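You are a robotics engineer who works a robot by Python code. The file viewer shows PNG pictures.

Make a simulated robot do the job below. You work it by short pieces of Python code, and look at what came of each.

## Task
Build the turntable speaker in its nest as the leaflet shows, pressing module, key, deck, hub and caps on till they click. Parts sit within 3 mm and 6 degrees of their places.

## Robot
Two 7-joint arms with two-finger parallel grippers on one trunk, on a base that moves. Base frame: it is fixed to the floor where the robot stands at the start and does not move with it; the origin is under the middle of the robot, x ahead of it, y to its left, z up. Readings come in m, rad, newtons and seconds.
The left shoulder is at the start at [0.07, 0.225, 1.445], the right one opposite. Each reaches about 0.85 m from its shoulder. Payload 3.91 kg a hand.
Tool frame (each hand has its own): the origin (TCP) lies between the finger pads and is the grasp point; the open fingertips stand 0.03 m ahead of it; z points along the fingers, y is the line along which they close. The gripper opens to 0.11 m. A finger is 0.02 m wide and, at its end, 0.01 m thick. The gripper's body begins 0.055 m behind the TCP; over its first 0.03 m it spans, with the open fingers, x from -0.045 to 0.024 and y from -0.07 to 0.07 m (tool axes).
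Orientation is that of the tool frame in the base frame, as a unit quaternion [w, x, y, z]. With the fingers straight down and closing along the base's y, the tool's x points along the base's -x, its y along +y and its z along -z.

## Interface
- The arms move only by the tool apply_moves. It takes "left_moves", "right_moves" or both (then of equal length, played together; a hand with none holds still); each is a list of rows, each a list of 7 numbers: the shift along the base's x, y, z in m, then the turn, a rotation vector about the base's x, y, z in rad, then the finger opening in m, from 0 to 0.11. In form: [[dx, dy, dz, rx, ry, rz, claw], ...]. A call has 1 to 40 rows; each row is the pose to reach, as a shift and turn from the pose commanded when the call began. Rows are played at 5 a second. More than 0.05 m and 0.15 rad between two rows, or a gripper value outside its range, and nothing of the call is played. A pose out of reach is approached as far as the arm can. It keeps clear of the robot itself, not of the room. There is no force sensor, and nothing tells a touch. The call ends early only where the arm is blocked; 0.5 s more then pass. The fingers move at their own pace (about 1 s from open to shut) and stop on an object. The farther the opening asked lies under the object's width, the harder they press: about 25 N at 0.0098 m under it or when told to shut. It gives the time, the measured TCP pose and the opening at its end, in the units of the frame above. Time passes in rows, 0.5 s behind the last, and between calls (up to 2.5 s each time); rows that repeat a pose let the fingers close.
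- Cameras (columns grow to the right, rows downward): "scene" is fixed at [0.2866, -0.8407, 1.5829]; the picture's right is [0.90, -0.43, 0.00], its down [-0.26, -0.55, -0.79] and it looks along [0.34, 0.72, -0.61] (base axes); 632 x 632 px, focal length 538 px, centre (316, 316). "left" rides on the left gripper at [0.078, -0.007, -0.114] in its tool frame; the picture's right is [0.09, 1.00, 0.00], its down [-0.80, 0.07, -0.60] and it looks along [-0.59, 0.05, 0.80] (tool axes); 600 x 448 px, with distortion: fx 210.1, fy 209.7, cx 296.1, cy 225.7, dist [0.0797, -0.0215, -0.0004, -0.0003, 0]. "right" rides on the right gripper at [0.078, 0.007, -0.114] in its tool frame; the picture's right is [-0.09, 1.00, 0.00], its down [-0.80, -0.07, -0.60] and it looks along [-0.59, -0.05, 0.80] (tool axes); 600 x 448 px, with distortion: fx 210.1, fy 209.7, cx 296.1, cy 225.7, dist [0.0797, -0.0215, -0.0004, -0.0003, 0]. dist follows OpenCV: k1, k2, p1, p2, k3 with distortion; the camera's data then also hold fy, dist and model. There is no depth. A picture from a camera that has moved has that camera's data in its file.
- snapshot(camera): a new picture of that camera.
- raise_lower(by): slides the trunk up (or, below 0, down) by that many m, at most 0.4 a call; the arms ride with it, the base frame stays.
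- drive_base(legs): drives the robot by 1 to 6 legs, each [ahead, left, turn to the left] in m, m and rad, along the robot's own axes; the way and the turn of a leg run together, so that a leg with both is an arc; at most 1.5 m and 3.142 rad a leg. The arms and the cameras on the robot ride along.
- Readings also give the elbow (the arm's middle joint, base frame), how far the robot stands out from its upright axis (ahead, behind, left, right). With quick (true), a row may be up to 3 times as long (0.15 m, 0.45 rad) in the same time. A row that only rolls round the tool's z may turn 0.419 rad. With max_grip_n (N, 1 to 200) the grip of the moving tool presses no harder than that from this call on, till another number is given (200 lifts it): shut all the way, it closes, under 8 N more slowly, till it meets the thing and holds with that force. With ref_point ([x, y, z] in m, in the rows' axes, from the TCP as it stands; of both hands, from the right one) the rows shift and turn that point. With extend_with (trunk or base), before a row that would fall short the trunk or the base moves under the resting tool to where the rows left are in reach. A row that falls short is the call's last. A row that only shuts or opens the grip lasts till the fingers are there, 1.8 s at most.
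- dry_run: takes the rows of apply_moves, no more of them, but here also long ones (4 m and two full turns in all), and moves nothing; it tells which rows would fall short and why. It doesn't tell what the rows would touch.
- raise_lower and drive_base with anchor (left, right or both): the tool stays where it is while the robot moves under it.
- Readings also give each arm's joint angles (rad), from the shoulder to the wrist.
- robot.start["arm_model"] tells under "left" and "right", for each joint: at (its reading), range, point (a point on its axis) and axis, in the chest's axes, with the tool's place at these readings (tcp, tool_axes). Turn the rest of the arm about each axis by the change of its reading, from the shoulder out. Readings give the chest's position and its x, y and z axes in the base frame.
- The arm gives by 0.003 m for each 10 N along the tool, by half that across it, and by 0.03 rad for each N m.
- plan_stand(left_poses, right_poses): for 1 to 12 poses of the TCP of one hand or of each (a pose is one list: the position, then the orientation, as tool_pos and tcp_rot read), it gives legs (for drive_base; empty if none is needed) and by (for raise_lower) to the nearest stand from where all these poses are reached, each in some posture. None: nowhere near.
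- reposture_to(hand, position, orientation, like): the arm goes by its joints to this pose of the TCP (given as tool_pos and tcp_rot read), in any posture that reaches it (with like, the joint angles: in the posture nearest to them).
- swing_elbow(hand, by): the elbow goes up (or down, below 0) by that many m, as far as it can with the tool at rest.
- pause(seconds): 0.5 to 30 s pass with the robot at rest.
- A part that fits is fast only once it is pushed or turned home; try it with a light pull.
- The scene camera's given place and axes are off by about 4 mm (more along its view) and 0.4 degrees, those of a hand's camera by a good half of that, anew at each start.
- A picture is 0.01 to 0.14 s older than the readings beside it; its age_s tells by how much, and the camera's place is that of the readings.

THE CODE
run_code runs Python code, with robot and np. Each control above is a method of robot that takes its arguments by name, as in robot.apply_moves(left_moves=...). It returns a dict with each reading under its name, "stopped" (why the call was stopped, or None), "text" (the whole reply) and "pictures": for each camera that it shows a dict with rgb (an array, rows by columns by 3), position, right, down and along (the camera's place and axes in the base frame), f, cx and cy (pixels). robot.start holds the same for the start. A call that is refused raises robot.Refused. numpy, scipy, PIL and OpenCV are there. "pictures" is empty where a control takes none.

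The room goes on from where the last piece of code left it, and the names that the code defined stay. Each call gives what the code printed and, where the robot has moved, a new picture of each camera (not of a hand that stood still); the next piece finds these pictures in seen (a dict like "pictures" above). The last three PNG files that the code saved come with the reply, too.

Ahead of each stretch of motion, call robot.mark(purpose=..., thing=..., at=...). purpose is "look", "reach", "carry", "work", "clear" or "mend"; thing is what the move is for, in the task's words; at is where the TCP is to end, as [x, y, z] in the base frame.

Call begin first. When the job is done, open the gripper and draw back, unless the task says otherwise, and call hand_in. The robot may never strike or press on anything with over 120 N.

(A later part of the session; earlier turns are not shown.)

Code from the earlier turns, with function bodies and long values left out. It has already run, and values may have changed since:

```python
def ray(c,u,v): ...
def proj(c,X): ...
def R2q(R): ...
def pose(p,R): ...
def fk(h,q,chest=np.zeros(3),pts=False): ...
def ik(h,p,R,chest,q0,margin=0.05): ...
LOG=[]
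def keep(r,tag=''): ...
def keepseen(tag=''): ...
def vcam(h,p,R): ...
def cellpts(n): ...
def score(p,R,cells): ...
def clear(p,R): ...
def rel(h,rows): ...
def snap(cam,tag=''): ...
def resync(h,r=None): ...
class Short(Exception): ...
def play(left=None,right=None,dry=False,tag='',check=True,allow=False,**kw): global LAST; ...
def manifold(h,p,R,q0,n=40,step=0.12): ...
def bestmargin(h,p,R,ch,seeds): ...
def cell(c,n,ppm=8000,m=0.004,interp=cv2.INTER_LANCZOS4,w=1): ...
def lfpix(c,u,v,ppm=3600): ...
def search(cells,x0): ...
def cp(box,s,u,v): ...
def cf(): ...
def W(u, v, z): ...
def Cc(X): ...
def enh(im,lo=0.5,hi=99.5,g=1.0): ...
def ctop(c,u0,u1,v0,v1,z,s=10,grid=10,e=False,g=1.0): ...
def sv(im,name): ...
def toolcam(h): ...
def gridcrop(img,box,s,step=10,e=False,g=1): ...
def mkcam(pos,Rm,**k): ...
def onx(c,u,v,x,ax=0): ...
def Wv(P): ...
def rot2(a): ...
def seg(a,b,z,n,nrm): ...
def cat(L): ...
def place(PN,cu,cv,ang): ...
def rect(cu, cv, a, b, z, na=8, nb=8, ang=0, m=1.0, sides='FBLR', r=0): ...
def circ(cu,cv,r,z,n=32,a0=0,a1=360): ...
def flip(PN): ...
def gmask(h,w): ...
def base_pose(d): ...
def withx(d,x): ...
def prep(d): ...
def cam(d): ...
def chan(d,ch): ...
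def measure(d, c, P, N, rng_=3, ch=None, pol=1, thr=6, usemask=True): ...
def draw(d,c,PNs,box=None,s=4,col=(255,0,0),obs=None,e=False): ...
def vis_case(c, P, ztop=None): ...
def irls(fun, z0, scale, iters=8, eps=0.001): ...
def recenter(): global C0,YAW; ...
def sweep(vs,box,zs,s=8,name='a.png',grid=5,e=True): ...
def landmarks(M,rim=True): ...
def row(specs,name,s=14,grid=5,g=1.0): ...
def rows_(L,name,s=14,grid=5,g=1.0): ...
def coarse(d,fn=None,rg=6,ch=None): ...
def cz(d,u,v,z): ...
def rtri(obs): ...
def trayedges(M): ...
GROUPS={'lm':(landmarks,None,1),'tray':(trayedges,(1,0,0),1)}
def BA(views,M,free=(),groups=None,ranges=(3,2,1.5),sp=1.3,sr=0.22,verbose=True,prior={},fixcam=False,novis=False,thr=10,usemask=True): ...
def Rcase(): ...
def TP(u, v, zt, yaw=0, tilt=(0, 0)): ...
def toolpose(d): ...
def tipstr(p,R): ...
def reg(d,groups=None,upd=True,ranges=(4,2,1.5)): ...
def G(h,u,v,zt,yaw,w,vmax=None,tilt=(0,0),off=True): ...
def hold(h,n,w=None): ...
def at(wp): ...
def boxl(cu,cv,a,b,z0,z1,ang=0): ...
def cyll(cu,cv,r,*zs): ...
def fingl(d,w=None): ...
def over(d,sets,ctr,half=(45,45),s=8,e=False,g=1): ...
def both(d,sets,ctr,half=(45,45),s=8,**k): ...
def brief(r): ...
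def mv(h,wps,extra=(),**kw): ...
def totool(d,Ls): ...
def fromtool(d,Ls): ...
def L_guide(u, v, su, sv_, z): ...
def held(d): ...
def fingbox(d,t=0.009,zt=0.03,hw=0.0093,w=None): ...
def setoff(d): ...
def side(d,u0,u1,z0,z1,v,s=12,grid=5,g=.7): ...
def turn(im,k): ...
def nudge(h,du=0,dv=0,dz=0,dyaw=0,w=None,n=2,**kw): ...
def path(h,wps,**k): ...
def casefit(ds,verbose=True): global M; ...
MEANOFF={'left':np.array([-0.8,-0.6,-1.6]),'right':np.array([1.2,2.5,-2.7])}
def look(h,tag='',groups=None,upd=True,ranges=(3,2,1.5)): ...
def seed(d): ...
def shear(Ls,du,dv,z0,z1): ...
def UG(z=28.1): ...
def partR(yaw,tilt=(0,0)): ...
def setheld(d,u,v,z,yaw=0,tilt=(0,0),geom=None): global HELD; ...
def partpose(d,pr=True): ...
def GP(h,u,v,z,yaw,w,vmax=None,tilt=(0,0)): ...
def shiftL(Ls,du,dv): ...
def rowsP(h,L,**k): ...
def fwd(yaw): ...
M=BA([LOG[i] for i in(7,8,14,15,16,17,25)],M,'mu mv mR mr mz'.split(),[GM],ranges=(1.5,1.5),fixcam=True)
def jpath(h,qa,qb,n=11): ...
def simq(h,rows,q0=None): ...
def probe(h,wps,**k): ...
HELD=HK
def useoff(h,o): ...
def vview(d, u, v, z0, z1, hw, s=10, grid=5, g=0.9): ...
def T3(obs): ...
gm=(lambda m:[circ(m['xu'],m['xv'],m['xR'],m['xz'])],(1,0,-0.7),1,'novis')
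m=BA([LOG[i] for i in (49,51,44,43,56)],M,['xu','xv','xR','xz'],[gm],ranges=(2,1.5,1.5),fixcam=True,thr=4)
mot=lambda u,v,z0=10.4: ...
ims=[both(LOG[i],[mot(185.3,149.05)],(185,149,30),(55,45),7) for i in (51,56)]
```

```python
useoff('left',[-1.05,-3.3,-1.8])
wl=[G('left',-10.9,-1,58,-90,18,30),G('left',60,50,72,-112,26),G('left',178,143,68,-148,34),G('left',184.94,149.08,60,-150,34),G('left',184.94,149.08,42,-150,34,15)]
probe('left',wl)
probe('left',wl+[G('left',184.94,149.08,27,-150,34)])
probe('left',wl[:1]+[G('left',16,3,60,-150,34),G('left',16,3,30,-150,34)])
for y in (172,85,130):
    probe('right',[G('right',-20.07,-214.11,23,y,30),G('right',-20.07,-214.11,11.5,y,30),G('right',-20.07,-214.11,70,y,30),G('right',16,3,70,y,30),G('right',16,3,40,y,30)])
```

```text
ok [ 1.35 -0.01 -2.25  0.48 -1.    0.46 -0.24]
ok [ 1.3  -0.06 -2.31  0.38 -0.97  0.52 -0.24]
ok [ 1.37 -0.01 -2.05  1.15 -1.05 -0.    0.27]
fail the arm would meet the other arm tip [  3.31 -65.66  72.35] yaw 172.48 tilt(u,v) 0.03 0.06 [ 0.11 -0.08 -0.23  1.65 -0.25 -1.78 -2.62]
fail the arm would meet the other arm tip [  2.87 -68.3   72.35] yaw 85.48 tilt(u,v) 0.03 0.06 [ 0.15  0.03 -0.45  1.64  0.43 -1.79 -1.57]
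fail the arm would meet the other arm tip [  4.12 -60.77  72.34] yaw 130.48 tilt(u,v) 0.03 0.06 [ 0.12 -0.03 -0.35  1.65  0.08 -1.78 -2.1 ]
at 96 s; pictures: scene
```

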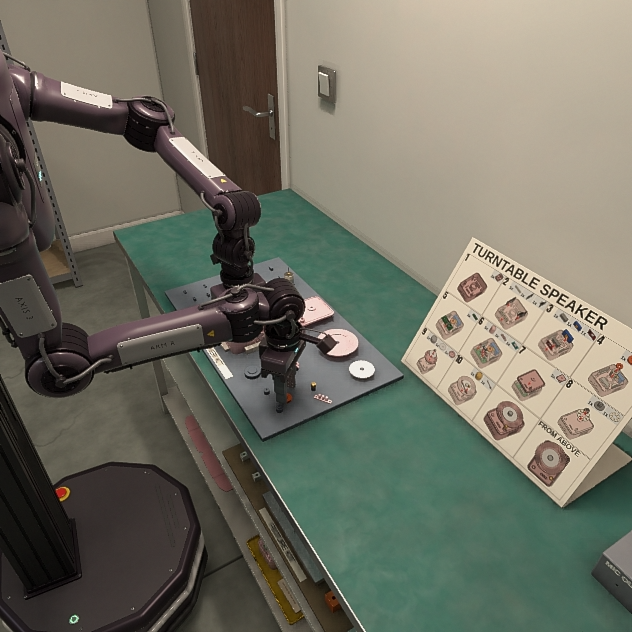

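```python
MEANOFF['left']=np.array([-1,-3.2,-1.8]);MEANOFF['right']=np.array([0.8,0,-2.6])
for y in (172,85):
    print(np.round(simq('right',path('right',[G('right',-20.07,-214.11,23,y,30),G('right',-20.07,-214.11,70,y,30),G('right',16,3,70,y,30),G('right',16,3,40,y,30)]))[-1],2))
L=path('left',wl,blend=0.4)
wr=[G('right',-20.07,-214.11,24,172,30),G('right',-20.07,-214.11,19,172,30,4)]
Rr=path('right',wr)
print(len(L),len(Rr))
for r in L: print(tipstr(*r[:2]))
robot.mark(purpose='reach',thing='motor (left hand), orange ring (right hand)',at=at(wl[-1]))
play(left=L,right=Rr)
dl=look('left',ranges=(5,3,2,1.5));dr=look('right',ranges=(5,3,2,1.5))
```

```text
[ 0.19 -0.1  -0.4   1.46 -0.21 -1.68 -2.49]
[ 0.22 -0.08 -0.56  1.44  0.45 -1.68 -1.47]
12 8
tip [-9.56  2.69 41.56] yaw -90.12 tilt(u,v) -0.18 -0.49
tip [-0.5   9.04 60.37] yaw -92.78 tilt(u,v) -0.19 -0.22
tip [21.52 24.87 65.99] yaw -99.60 tilt(u,v) -0.19 -0.20
tip [45.05 41.8  70.6 ] yaw -106.90 tilt(u,v) -0.19 -0.20
tip [68.23 59.05 73.26] yaw -114.05 tilt(u,v) -0.19 -0.20
tip [92.14 77.8  72.75] yaw -121.35 tilt(u,v) -0.19 -0.20
tip [115.57  96.27  71.95] yaw -128.50 tilt(u,v) -0.19 -0.20
tip [139.5  115.13  71.14] yaw -135.80 tilt(u,v) -0.19 -0.20
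tip [162.85 133.54  70.22] yaw -142.92 tilt(u,v) -0.19 -0.20
tip [181.8  148.81  64.04] yaw -148.64 tilt(u,v) -0.19 -0.20
tip [185.94 152.33  50.56] yaw -149.85 tilt(u,v) -0.19 -0.20
tip [185.99 152.38  43.8 ] yaw -149.87 tilt(u,v) -0.19 -0.20
12 rows t=98.4 stopped=None
 left err mm [ 2.6 -2.2  0.7] deg [0.2 0.2 0.1] w 33.9 q [ 1.36 -0.01 -2.26  0.49 -1.    0.46 -0.23]
 right err mm [ 1.2 -2.   1.1] deg [-0.2 -0.2 -0.1] w 29.8 q [ 0.03 -0.04  0.19  1.62 -0.55 -1.65 -2.74]
62 left [-1.15 -1.23 -1.93  0.18  0.18  0.07] n 134 inl 118 med 0.16
  true tip [186.08 148.57  42.19] yaw -150.01 tilt(u,v) 0.16 0.14 sd [0.29 0.35 0.35]
  cmd  tip [185.99 152.38  43.8 ] yaw -149.87 tilt(u,v) -0.19 -0.20 w 33.9
63 right [-1.16 -0.18 -2.28  0.23  0.    0.08] n 164 inl 151 med 0.21
  true tip [ -20.97 -214.64   19.57] yaw 172.39 tilt(u,v) 0.02 -0.12 sd [0.34 0.32 0.2 ]
  cmd  tip [ -21.54 -215.23   21.36] yaw 172.48 tilt(u,v) 0.03 0.06 w 29.8
at 98 s; pictures: scene, right, left
```

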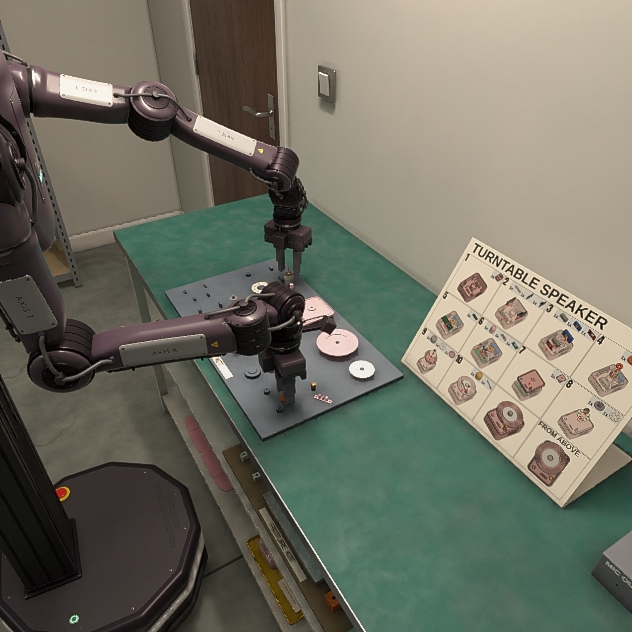

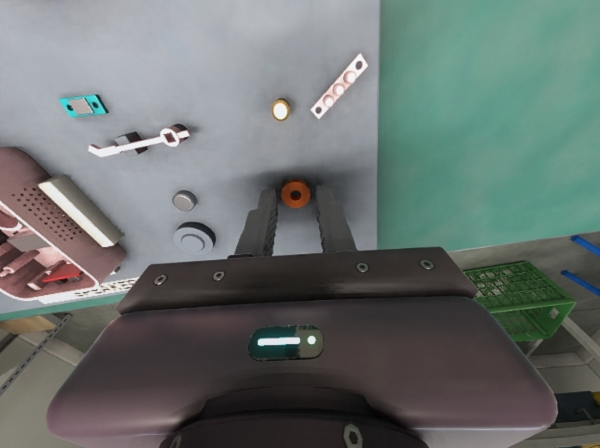

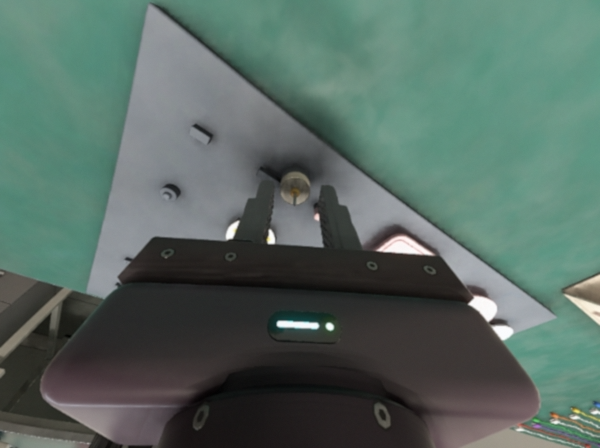

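```python
mot=lambda u,v,z0=10.4: cyll(u,v,11.7,z0)+cyll(u,v,12.3,z0+25)+cyll(u,v,1,z0+46.1)+cyll(u,v,3.7,z0+25,z0+27.5)
org=lambda u,v,z0=10.3: cyll(u,v,11.25,z0,z0+5.2)+cyll(u,v,4.4,z0+5.2)
sv(np.vstack([both(dl,[mot(184.94,149.08),fingl(dl)],(185,149,35),(45,35),8,e=True,g=0.8),both(dr,[org(-20.07,-214.11),fingl(dr)],(-20,-214,15),(45,35),8)]),'a.png')
m=BA([LOG[i] for i in (58,63)],M,['ou','ov','oR','oz'],['orange'],ranges=(2,1.5),fixcam=True)
```

```text
58 right  n 24 inl 24 med 0.10
63 right  n 24 inl 24 med 0.09
ou=-20.12(0.25) ov=-214.04(0.19) oR=11.30(0.09) oz=15.55(0.57)
at 98 s; pictures: a.png
```

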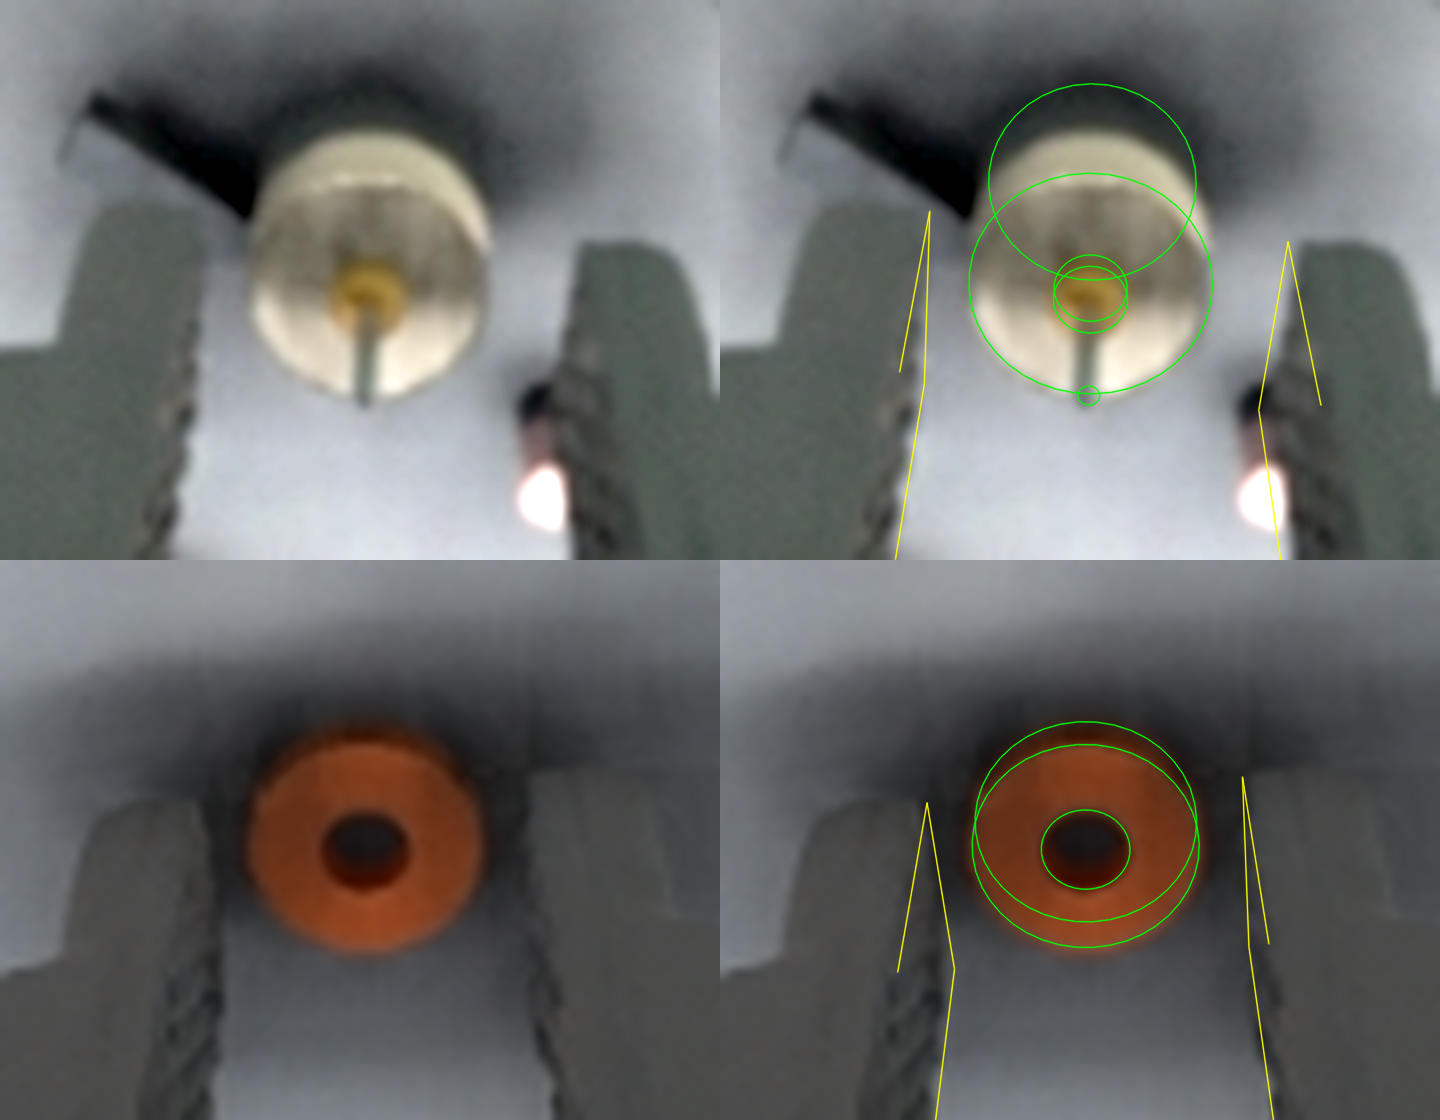

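```python
def seq(h,L): return [list(G(h,*a)) for a in L]
L=seq('left',[(184.5,148.8,z,-150,w) for z,w in ((36,34),(31.5,32),(29.5,30),(28,29),(28,0))])
Rr=seq('right',[(-20.1,-214.1,z,172,w) for z,w in ((16.5,30),(14.6,30),(13.1,28),(11.7,27),(11.7,0))])
robot.mark(purpose='reach',thing='motor and orange ring',at=at(L[-1]))
play(left=L,right=Rr,max_grip_n=20)
GROUPS.pop('orange')
dl=look('left');dr=look('right')
sv(np.vstack([both(dl,[mot(184.5,148.8),fingl(dl)],(185,149,35),(45,35),8,e=True,g=0.8),both(dr,[org(-20.1,-214.1),fingl(dr)],(-20,-214,15),(45,35),8,e=True)]),'a.png')
```

```text
5 rows t=101.2 stopped=None
 left err mm [-0.1 -4.4 -0.1] deg [ 0.1  0.  -0.2] w 22.8 q [ 1.33 -0.01 -2.26  0.48 -0.98  0.44 -0.23]
 right err mm [ 2.2 -1.6 -0.1] deg [-0.1  0.  -0.4] w 21.9 q [ 0.04 -0.02  0.18  1.59 -0.55 -1.63 -2.73]
64 left [-3.   -0.93 -1.71  0.05  0.22  0.14] n 131 inl 123 med 0.12
  true tip [182.93 148.5   27.88] yaw -150.10 tilt(u,v) -0.09 -0.16 sd [0.25 0.32 0.32]
  cmd  tip [184.41 152.61  29.61] yaw -149.86 tilt(u,v) -0.35 -0.33 w 22.8
65 right [ 1.03  0.02 -1.78  0.15  0.02  0.04] n 134 inl 121 med 0.22
  true tip [ -20.09 -213.99   12.05] yaw 171.79 tilt(u,v) 0.10 0.22 sd [0.39 0.42 0.23]
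  cmd  tip [ -20.67 -214.69   13.49] yaw 172.09 tilt(u,v) 0.00 0.18 w 21.9
at 101 s; pictures: scene, right, left, a.png
```

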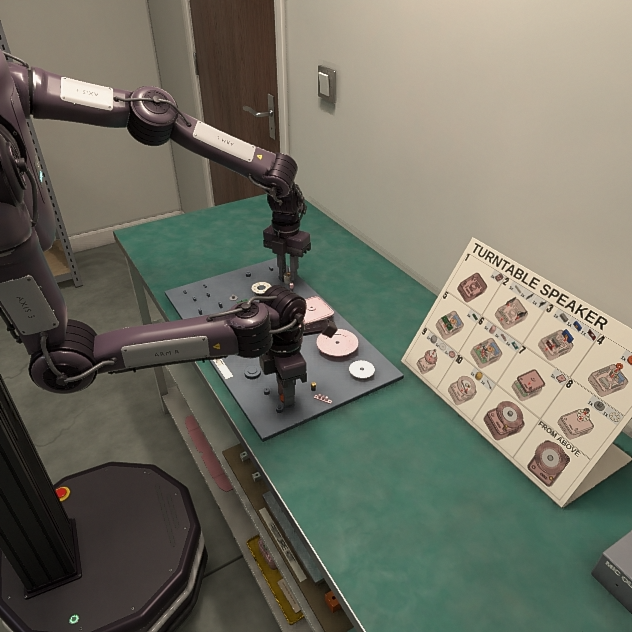

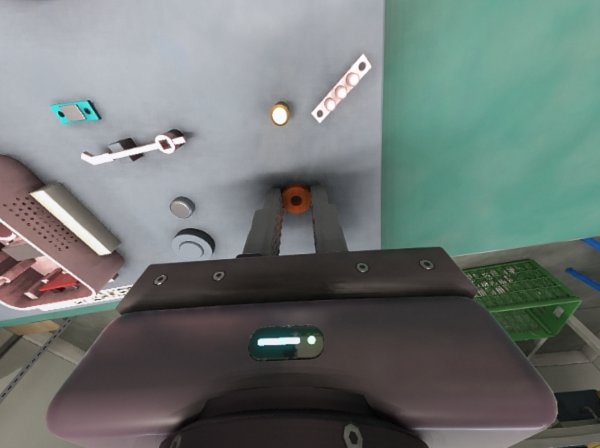

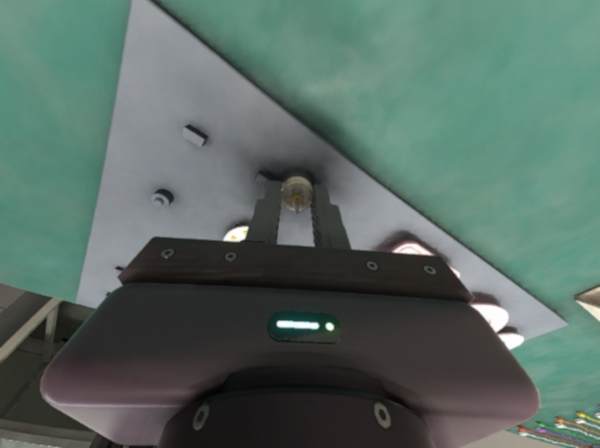

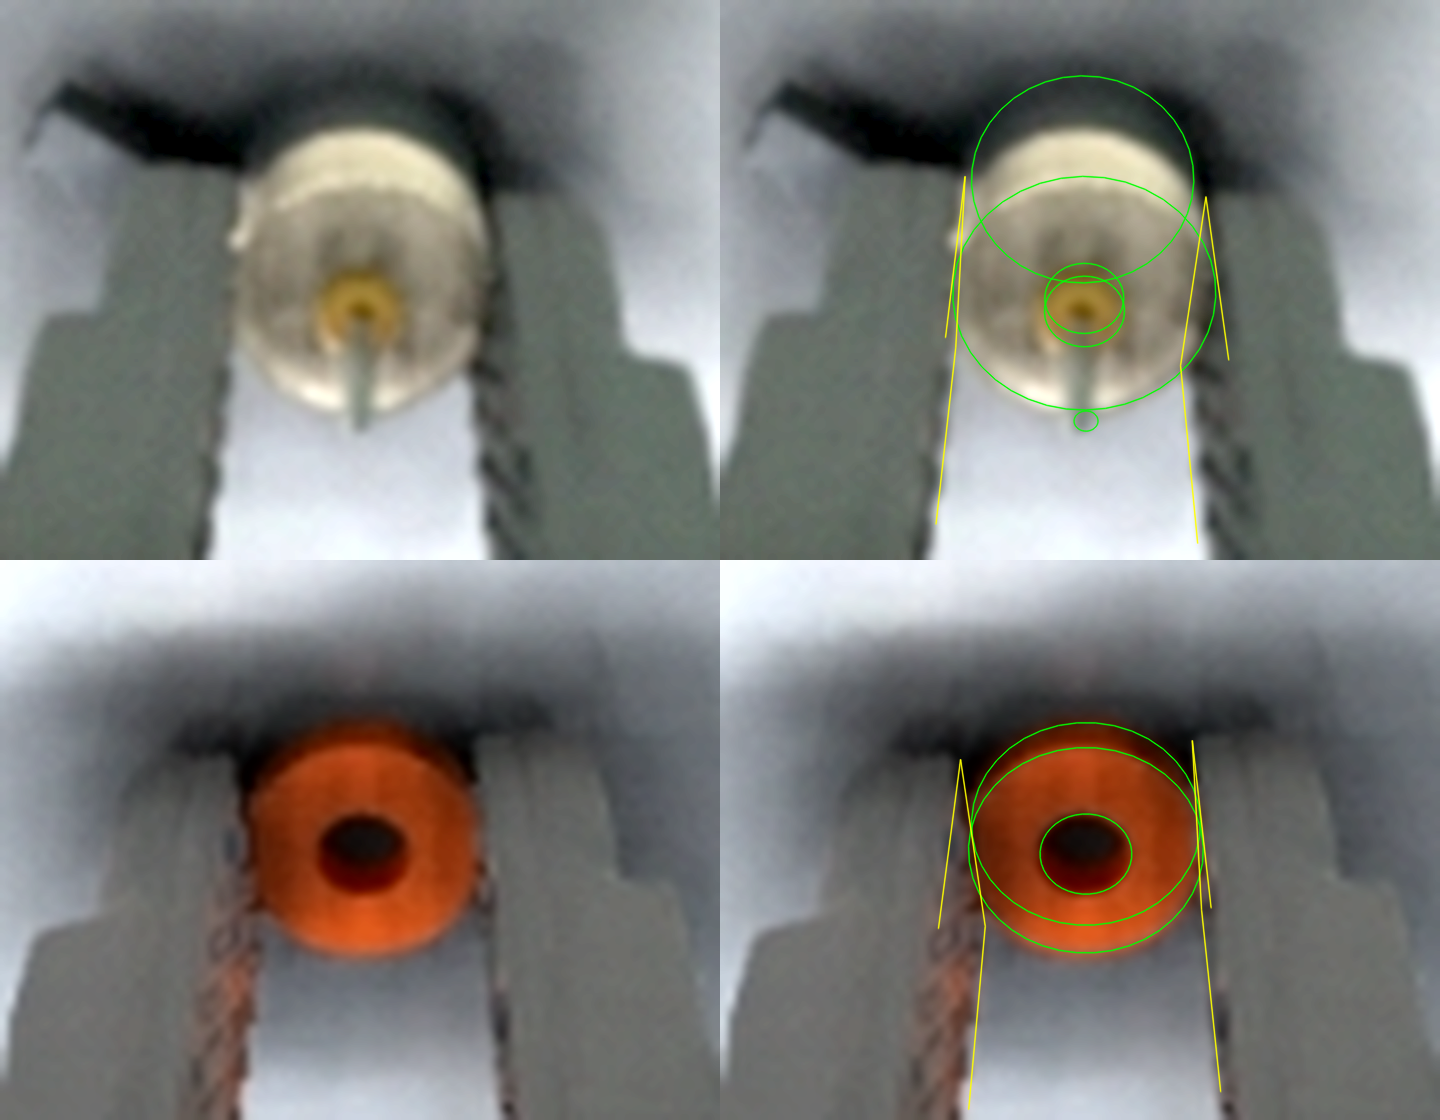

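```python
def cropbox(d,ctr,half):
    c=cam(d);u=proj(c,W(*ctr))[0];H,Wd=d['mask'].shape
    return int(np.clip(u[0]-half[0],0,Wd-2*half[0])),int(np.clip(u[1]-half[1],0,H-2*half[1]))
def onz(d,px,z):
    c=cam(d);r=ray(c,*px);p=np.array(c['position']);t=(0.8+z/1000-p[2])/r[2];return np.round(Cc(p+t*r),2)
def cpx(d,ctr,half,s,x,y):
    x0,y0=cropbox(d,ctr,half);return (x0+(x+.5)/s-.5,y0+(y+.5)/s-.5)
print(W(0,0,0))
print(onz(dl,cpx(dl,(185,149,35),(45,35),8,361,309),38),onz(dl,cpx(dl,(185,149,35),(45,35),8,360,423),56.5))
rows_([[(dl,(165,205,130,170),35.4),(dr,(-40,0,-234,-194),15.5)]],'a.png',18,5)
g2=(lambda m:[circ(m['ou'],m['ov'],m['oR'],m['oz'],n=12,a0=-40,a1=30),circ(m['ou'],m['ov'],m['oR'],m['oz'],n=12,a0=135,a1=215),flip(circ(m['ou'],m['ov'],m['or'],m['oz'],n=16))],(1,0,-0.5),1,'novis')
M['or']=4.4
m=BA([dr],M,['ou','ov','oR','or'],[g2],ranges=(2,1.5),fixcam=True,usemask=False)
```

```text
[0.55467888 0.08025981 0.8       ]
[184.6  149.21  38.  ] [184.04 149.04  56.5 ]
65 right  n 40 inl 39 med 0.11
ou=-19.95(0.10) ov=-213.84(0.16) oR=11.29(0.11) or=4.43(0.14)
at 101 s; pictures: a.png
```

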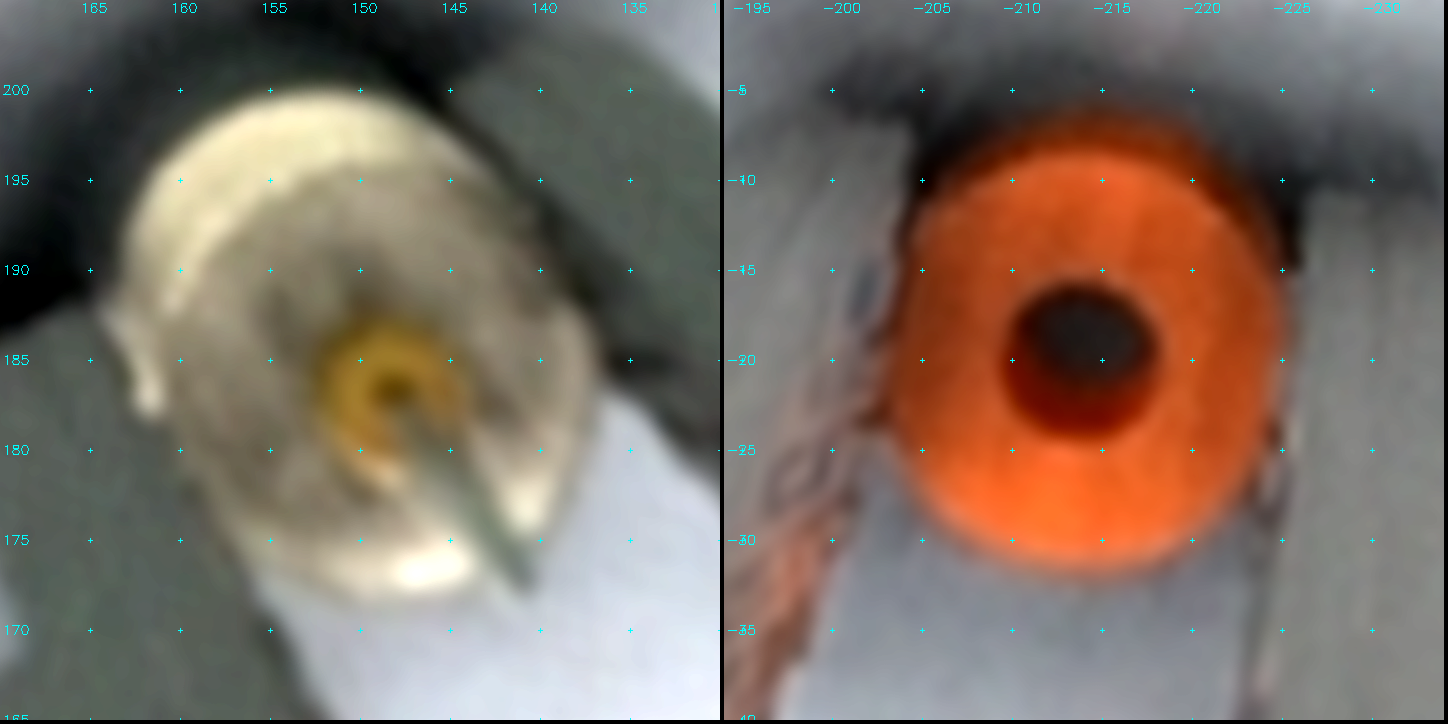

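```python
mot=lambda u,v,z0=10.4: cyll(u,v,11.8,z0)+cyll(u,v,12,z0+25)+cyll(u,v,1,z0+46.1)+cyll(u,v,3.7,z0+25,z0+28)
setheld(dr,-19.95,-213.84,10.3,0,geom=org(-19.95,-213.84));HR=HELD
setheld(dl,184.0,149.0,10.4,0,geom=mot(184,149));HL=HELD
SU,SV=16.18,3.24
w0=GP('left',184,149,50,0,0,25)
useoff('left',[-1.05,-3.3,-1.8])
wl=[w0,GP('left',150,120,60,0,0),GP('left',SU+6,SV+5,60,0,0),GP('left',SU,SV,52,0,0,25),GP('left',SU,SV,34,0,0,12)]
L=path('left',wl,blend=0.4)+rowsP('left',[(SU,SV,31.5,0,0),(SU,SV,29.7,0,0)])
for r in L: print(tipstr(*r[:2]))
robot.mark(purpose='carry',thing='motor',at=at(L[-1]))
play(left=L)
dl=look('left');partpose(dl);casefit([dl])
sv(both(dl,[held(dl),cyll(SU,SV,12.47,26.2)+cyll(SU,SV,15,26.2),fingl(dl)],(SU,SV,35),(50,50),8,e=True,g=0.8),'a.png')
```

```text
tip [184.41 152.6   40.44] yaw -149.86 tilt(u,v) -0.35 -0.33
tip [182.21 150.7   62.1 ] yaw -149.86 tilt(u,v) -0.35 -0.33
tip [160.4  131.81  75.61] yaw -149.86 tilt(u,v) -0.35 -0.33
tip [128.99 104.44  79.18] yaw -149.86 tilt(u,v) -0.35 -0.33
tip [96.47 76.01 79.28] yaw -149.86 tilt(u,v) -0.35 -0.33
tip [64.63 48.17 79.28] yaw -149.86 tilt(u,v) -0.35 -0.33
tip [33.33 20.83 78.43] yaw -149.86 tilt(u,v) -0.35 -0.33
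tip [17.41  7.09 69.52] yaw -149.86 tilt(u,v) -0.35 -0.33
tip [16.16  6.04 58.42] yaw -149.86 tilt(u,v) -0.35 -0.33
tip [16.16  6.04 53.28] yaw -149.86 tilt(u,v) -0.35 -0.33
tip [16.16  6.04 50.78] yaw -149.86 tilt(u,v) -0.35 -0.33
tip [16.16  6.04 48.98] yaw -149.86 tilt(u,v) -0.35 -0.33
12 rows t=104.6 stopped=None
 left err mm [-1.  -2.7 -0.1] deg [0.2 0.2 0.1] w 22.8 q [ 1.4   0.01 -2.03  1.21 -1.08 -0.01  0.3 ]
 right err mm [ 2.  -1.8 -0.1] deg [-0.1 -0.1 -0.4] w 21.9 q [ 0.04 -0.02  0.18  1.58 -0.55 -1.63 -2.73]
66 left [-1.    0.51 -2.31  0.2   0.13 -0.02] n 290 inl 242 med 0.18
  true tip [15.08  3.3  46.72] yaw -150.05 tilt(u,v) 0.10 -0.08 sd [0.18 0.12 0.11]
  cmd  tip [16.16  6.04 48.98] yaw -149.86 tilt(u,v) -0.35 -0.33 w 22.8
  part at [16.13  3.87 29.24] yaw 0.04 tilt [0.19 0.08]
case at -0.24 -0.19 0.25 deg
held centre [16.27  3.9  52.28] min [ 4.27 -8.1  29.2 ] max [28.27 15.9  75.35]
at 105 s; pictures: scene, left, a.png
```

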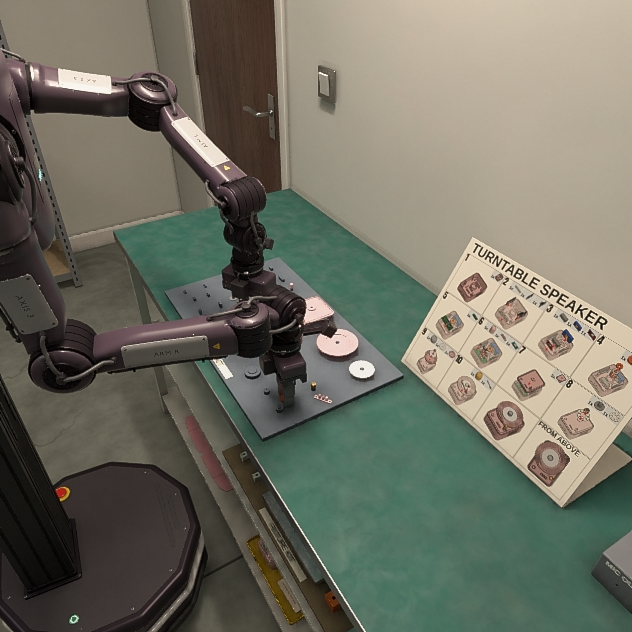

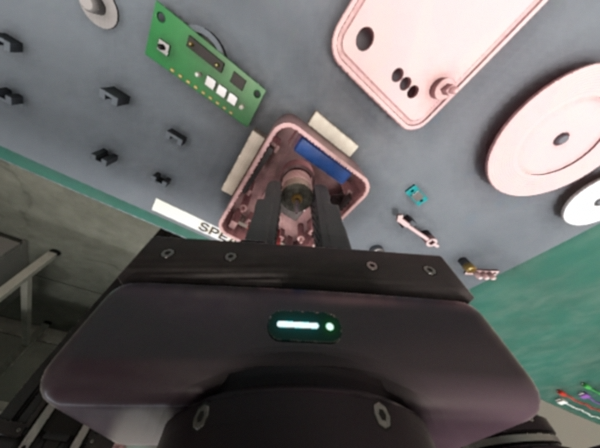

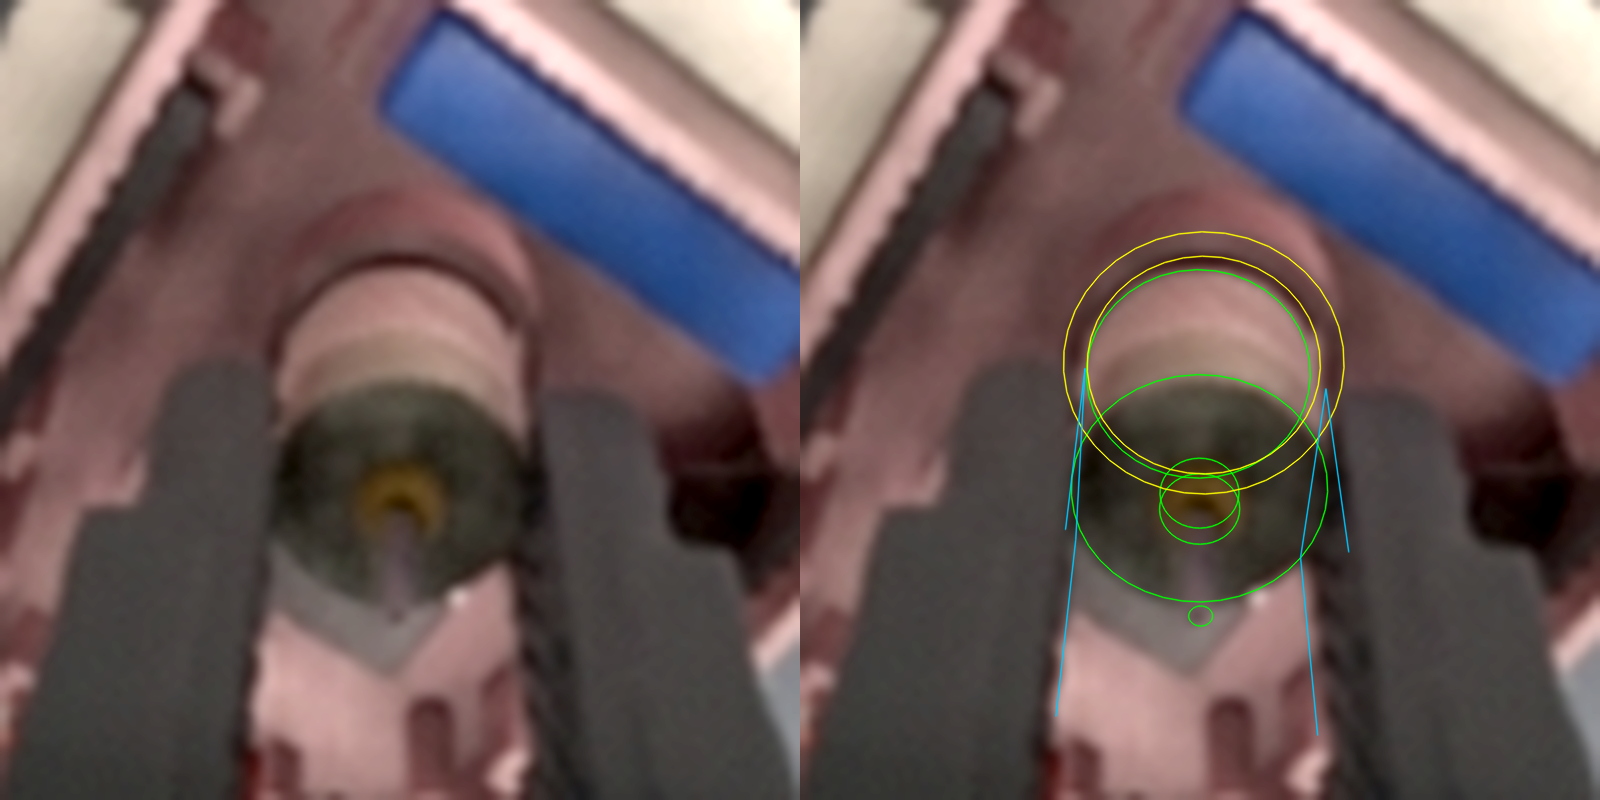

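```python
tu,tv=16.2,3.3
L=rowsP('left',[(tu,tv,z,0,0) for z in (27.6,26.2,24.6,22,18.5,16,14.3)])
robot.mark(purpose='carry',thing='motor',at=at(L[-1]))
play(left=L)
dl=look('left');partpose(dl)
sv(both(dl,[held(dl),cyll(SU,SV,12.47,26.2)+cyll(SU,SV,15,26.2),fingl(dl)],(SU,SV,30),(50,50),8,e=True,g=0.8),'a.png')
```

```text
7 rows t=106.5 stopped=None
 left err mm [-1.6 -3.5  1.3] deg [0.4 0.2 0.1] w 22.8 q [ 1.37 -0.01 -2.04  1.18 -1.06 -0.02  0.28]
 right err mm [ 2.1 -1.8 -0.1] deg [-0.1 -0.1 -0.4] w 21.9 q [ 0.04 -0.02  0.18  1.58 -0.55 -1.63 -2.73]
67 left [-0.23 -0.63 -1.82  0.18  0.1  -0.1 ] n 275 inl 226 med 0.19
  true tip [14.4   2.49 32.73] yaw -150.07 tilt(u,v) 0.07 -0.17 sd [0.16 0.11 0.1 ]
  cmd  tip [16.2   5.53 34.04] yaw -149.90 tilt(u,v) -0.54 -0.41 w 22.8
  part at [15.48  3.04 15.25] yaw 0.03 tilt [ 0.16 -0.02]
held centre [15.47  2.97 38.29] min [ 3.47 -9.03 15.22] max [27.47 14.97 61.35]
at 106 s; pictures: scene, left, a.png
```

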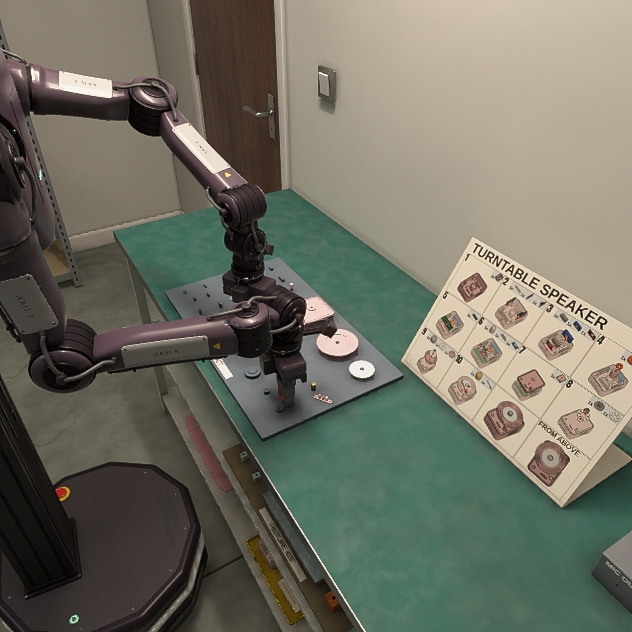

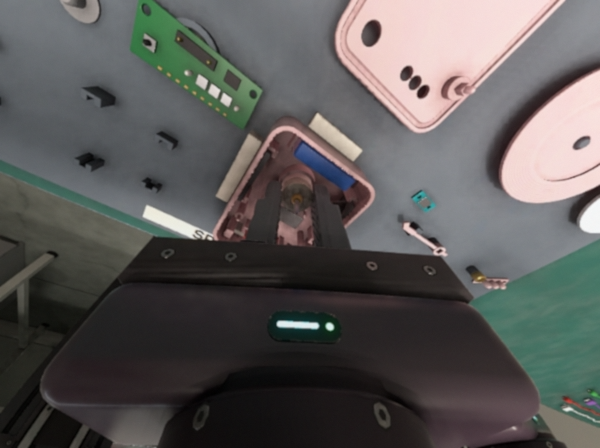

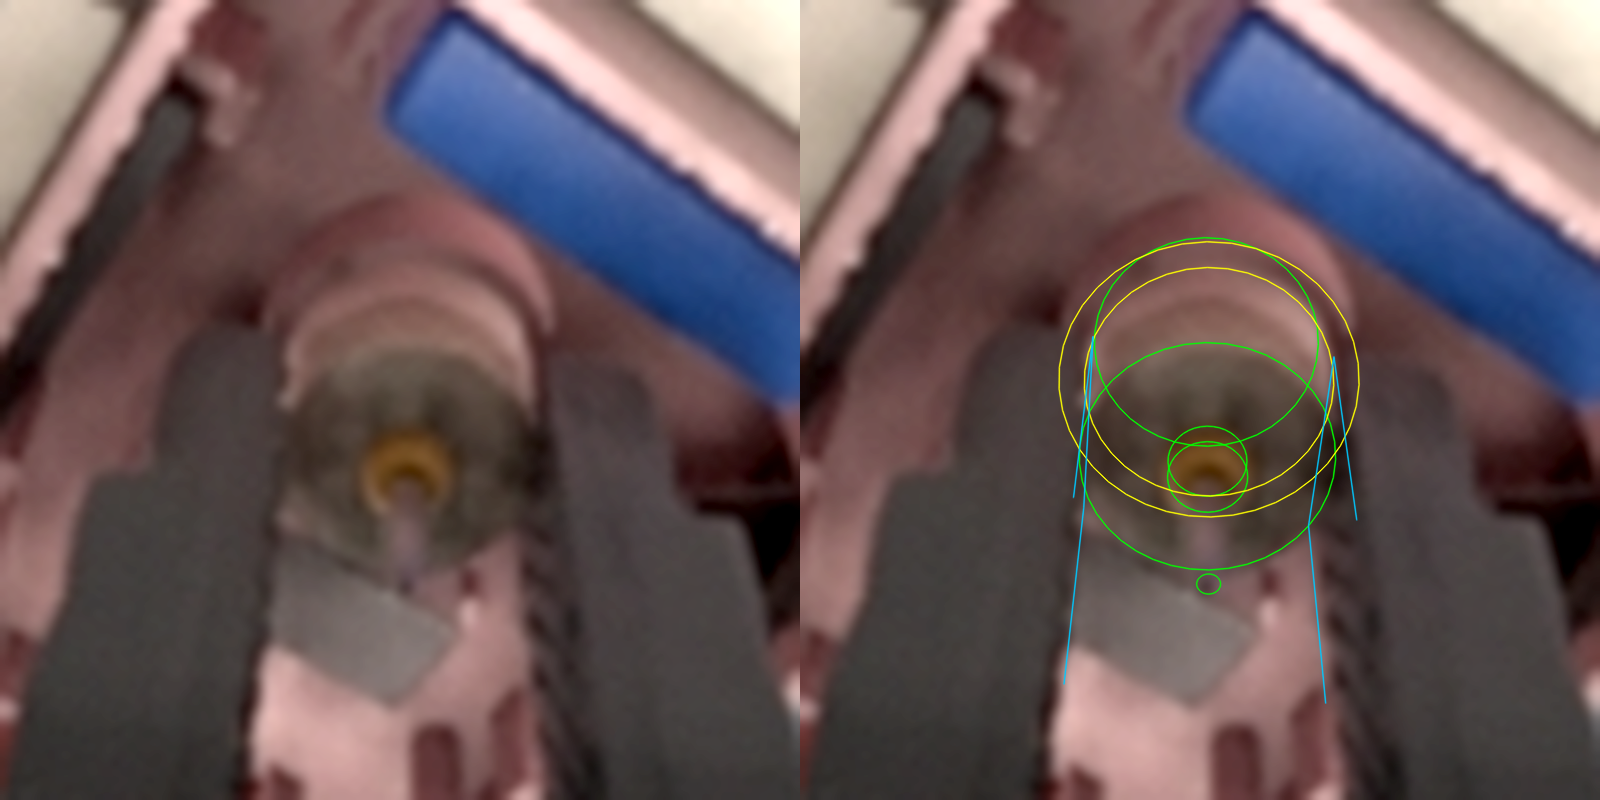

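```python
casefit([dl])
for d in LOG[17:]:
    if d['cam']=='scene': continue
    p=proj(cam(d),W(41.5,92.6,19))[0]
    if 0<p[0]<600 and 0<p[1]<448 and d['mask'][int(p[1]),int(p[0])]==d['mask'][20,300]: print(d['i'],d['cam'],np.round(p),np.round(Cc(cam(d)['position'])),end=' | ')
rows_([[(LOG[i],(20,62,52,132),18.74)] for i in (67,47)],'a.png',18,5)
```

```text
case at -0.33 -0.18 0.21 deg
18 left [350. 207.] [-66.  27. 204.] | 20 left [349. 213.] [-66.  30. 193.] | 22 left [349. 213.] [-66.  30. 193.] | 23 left [349. 213.] [-66.  30. 192.] | 25 left [243. 229.] [-92. 133. 188.] | 26 left [243. 233.] [-92. 134. 182.] | 27 left [423. 194.] [-48. -43. 208.] | 29 left [434. 198.] [-47. -48. 194.] | 31 left [433. 199.] [-47. -48. 194.] | 34 left [447.  53.] [-52.  79. 197.] | 36 left [458.  52.] [-57.  79. 194.] | 37 left [459.  53.] [-57.  80. 193.] | 38 left [459.  53.] [-57.  80. 193.] | 39 left [459.  53.] [-57.  80. 193.] | 40 left [460.  48.] [-57.  78. 193.] | 41 left [458.  51.] [-57.  79. 193.] | 42 left [459.  50.] [-57.  79. 193.] | 45 left [159.  39.] [ 37.   7. 198.] | 46 left [150.  36.] [ 44.   5. 191.] | 47 left [136.  30.] [ 44.   5. 180.] | 48 left [137.  32.] [ 44.   5. 180.] | 50 right [ 89. 246.] [ -30. -156.  188.] | 52 right [ 81. 252.] [ -28. -156.  176.] | 53 right [204. 170.] [116.  -6. 222.] | 54 right [192. 187.] [120.  -9. 195.] | 55 right [186. 192.] [121.  -8. 180.] | 57 left [406.  45.] [-21.  78. 181.] | 59 left [406.  38.] [-17.  76. 177.] | 60 left [408.  37.] [-19.  77. 174.] | 61 left [409.  36.] [-19.  76. 173.] | 66 left [208.  73.] [ 79.  48. 194.] | 67 left [199.  72.] [ 78.  47. 180.] |
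at 106 s; pictures: a.png
```

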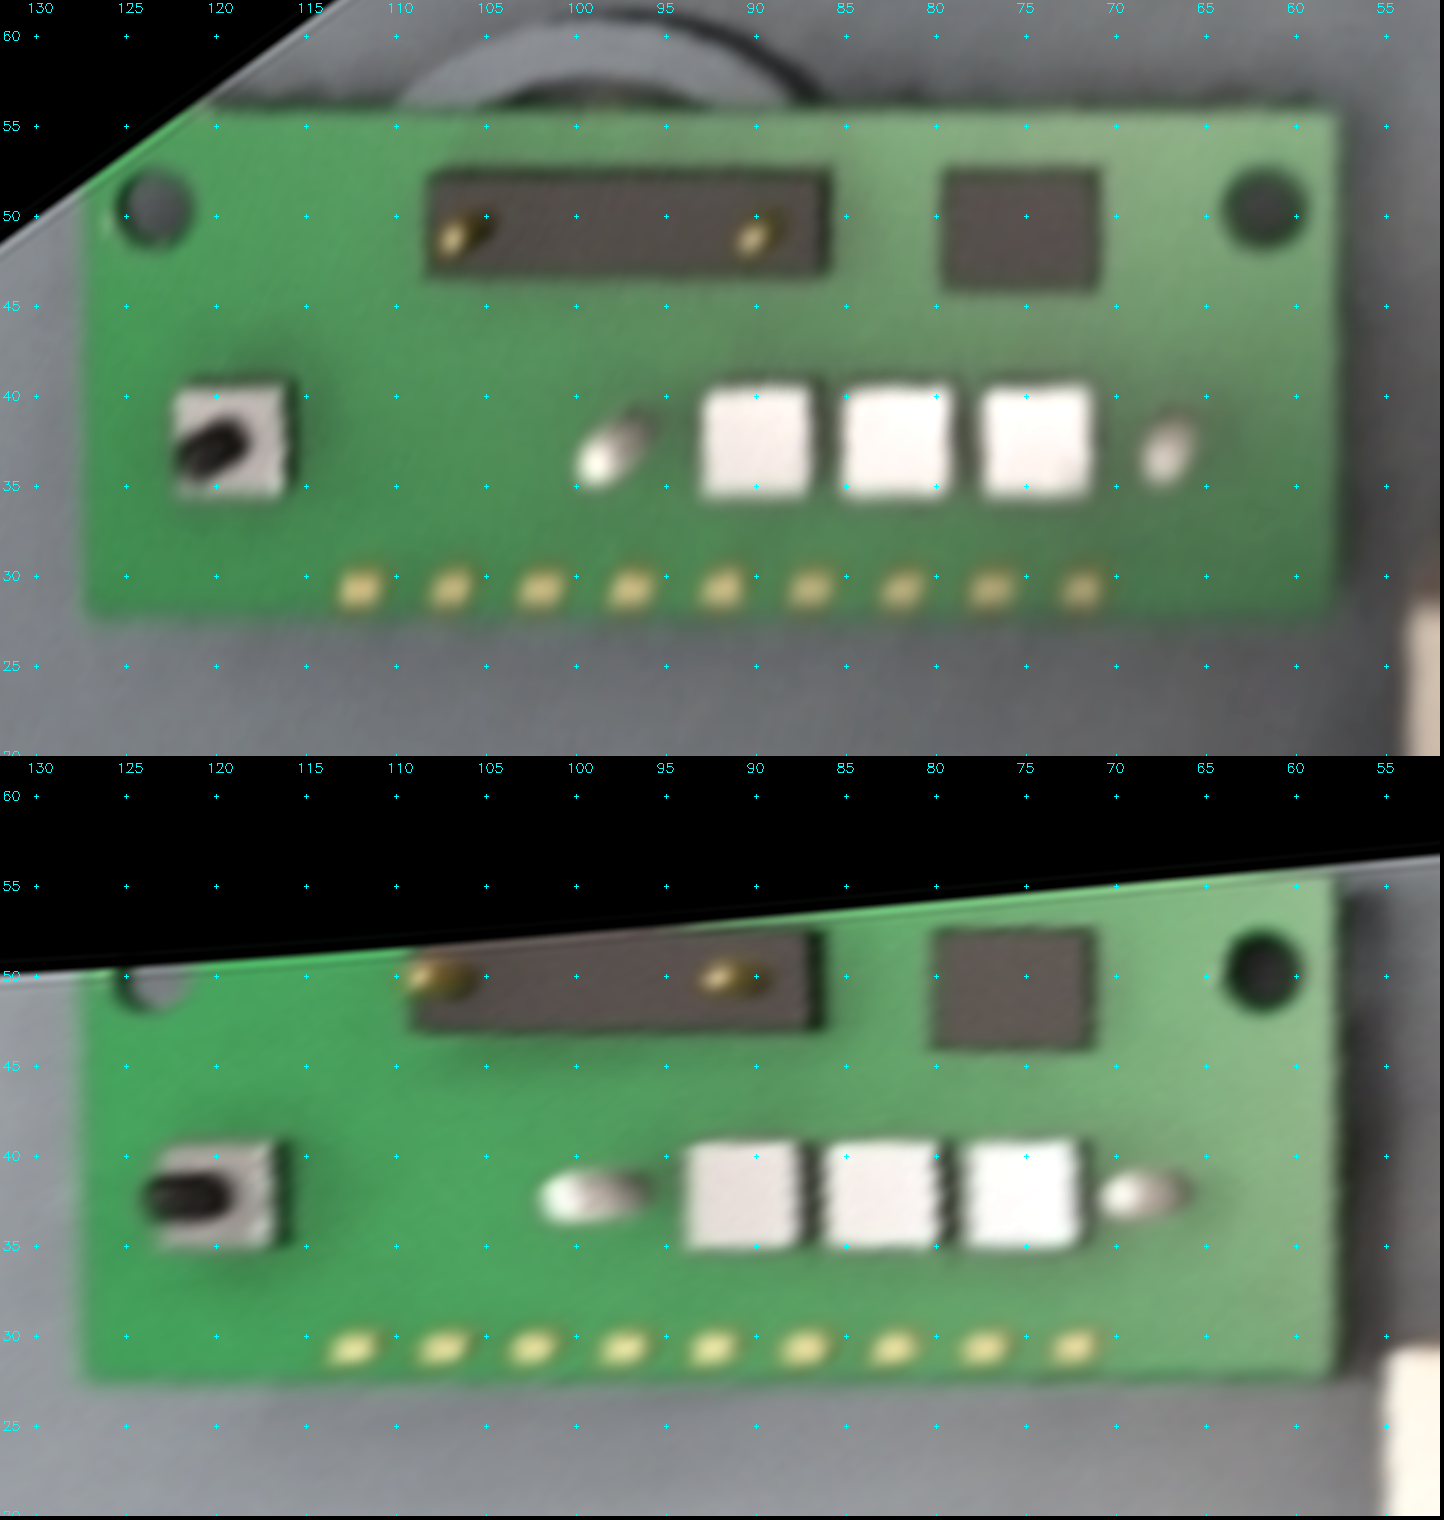

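```python
def vrow(L,name,s=30):
    ims=[np.hstack([vview(LOG[i],u,v,z0,z1,hw,s,2) for i,u,v,z0,z1,hw in l]) for l in L];Wd=max(i.shape[1] for i in ims)
    sv(np.vstack([np.pad(i,((0,4),(0,Wd-i.shape[1]),(0,0))) for i in ims]),name)
pts=[(37.8,96.5),(37.8,66.5),(49.8,88.5),(49.8,105.3),(37.8,118.5)]
vrow([[(i,u,v,14,30,6) for u,v in pts] for i in (61,29,55)],'a.png',26)
rows_([[(LOG[i],(20,62,52,132),18.74)] for i in (61,55)],'b.png',18,5)
```

```text
61 right dir [ 0.33 -0.94] slope 2.52
61 right dir [-0.17 -0.98] slope 2.64
61 right dir [ 0.17 -0.99] slope 2.18
61 right dir [ 0.39 -0.92] slope 2.04
code26:10: RuntimeWarning: invalid value encountered in divide
  a,b=np.percentile(im,[lo,hi]); return (np.clip((im.astype(float)-a)/(b-a),0,1)**g*255).astype(np.uint8)
code26:10: RuntimeWarning: invalid value encountered in cast
  a,b=np.percentile(im,[lo,hi]); return (np.clip((im.astype(float)-a)/(b-a),0,1)**g*255).astype(np.uint8)
61 right dir [ 0.6 -0.8] slope 2.15
29 right dir [ 0.86 -0.5 ] slope 1.03
29 right dir [ 0.8  -0.59] slope 1.21
29 right dir [ 0.82 -0.58] slope 1.03
29 right dir [ 0.85 -0.53] slope 0.95
29 right dir [ 0.89 -0.45] slope 0.92
55 right dir [0.78 0.62] slope 1.19
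55 right dir [0.67 0.75] slope 1.42
55 right dir [0.8 0.6] slope 1.32
55 right dir [0.85 0.53] slope 1.19
55 right dir [0.83 0.55] slope 1.05
at 106 s; pictures: a.png, b.png
```

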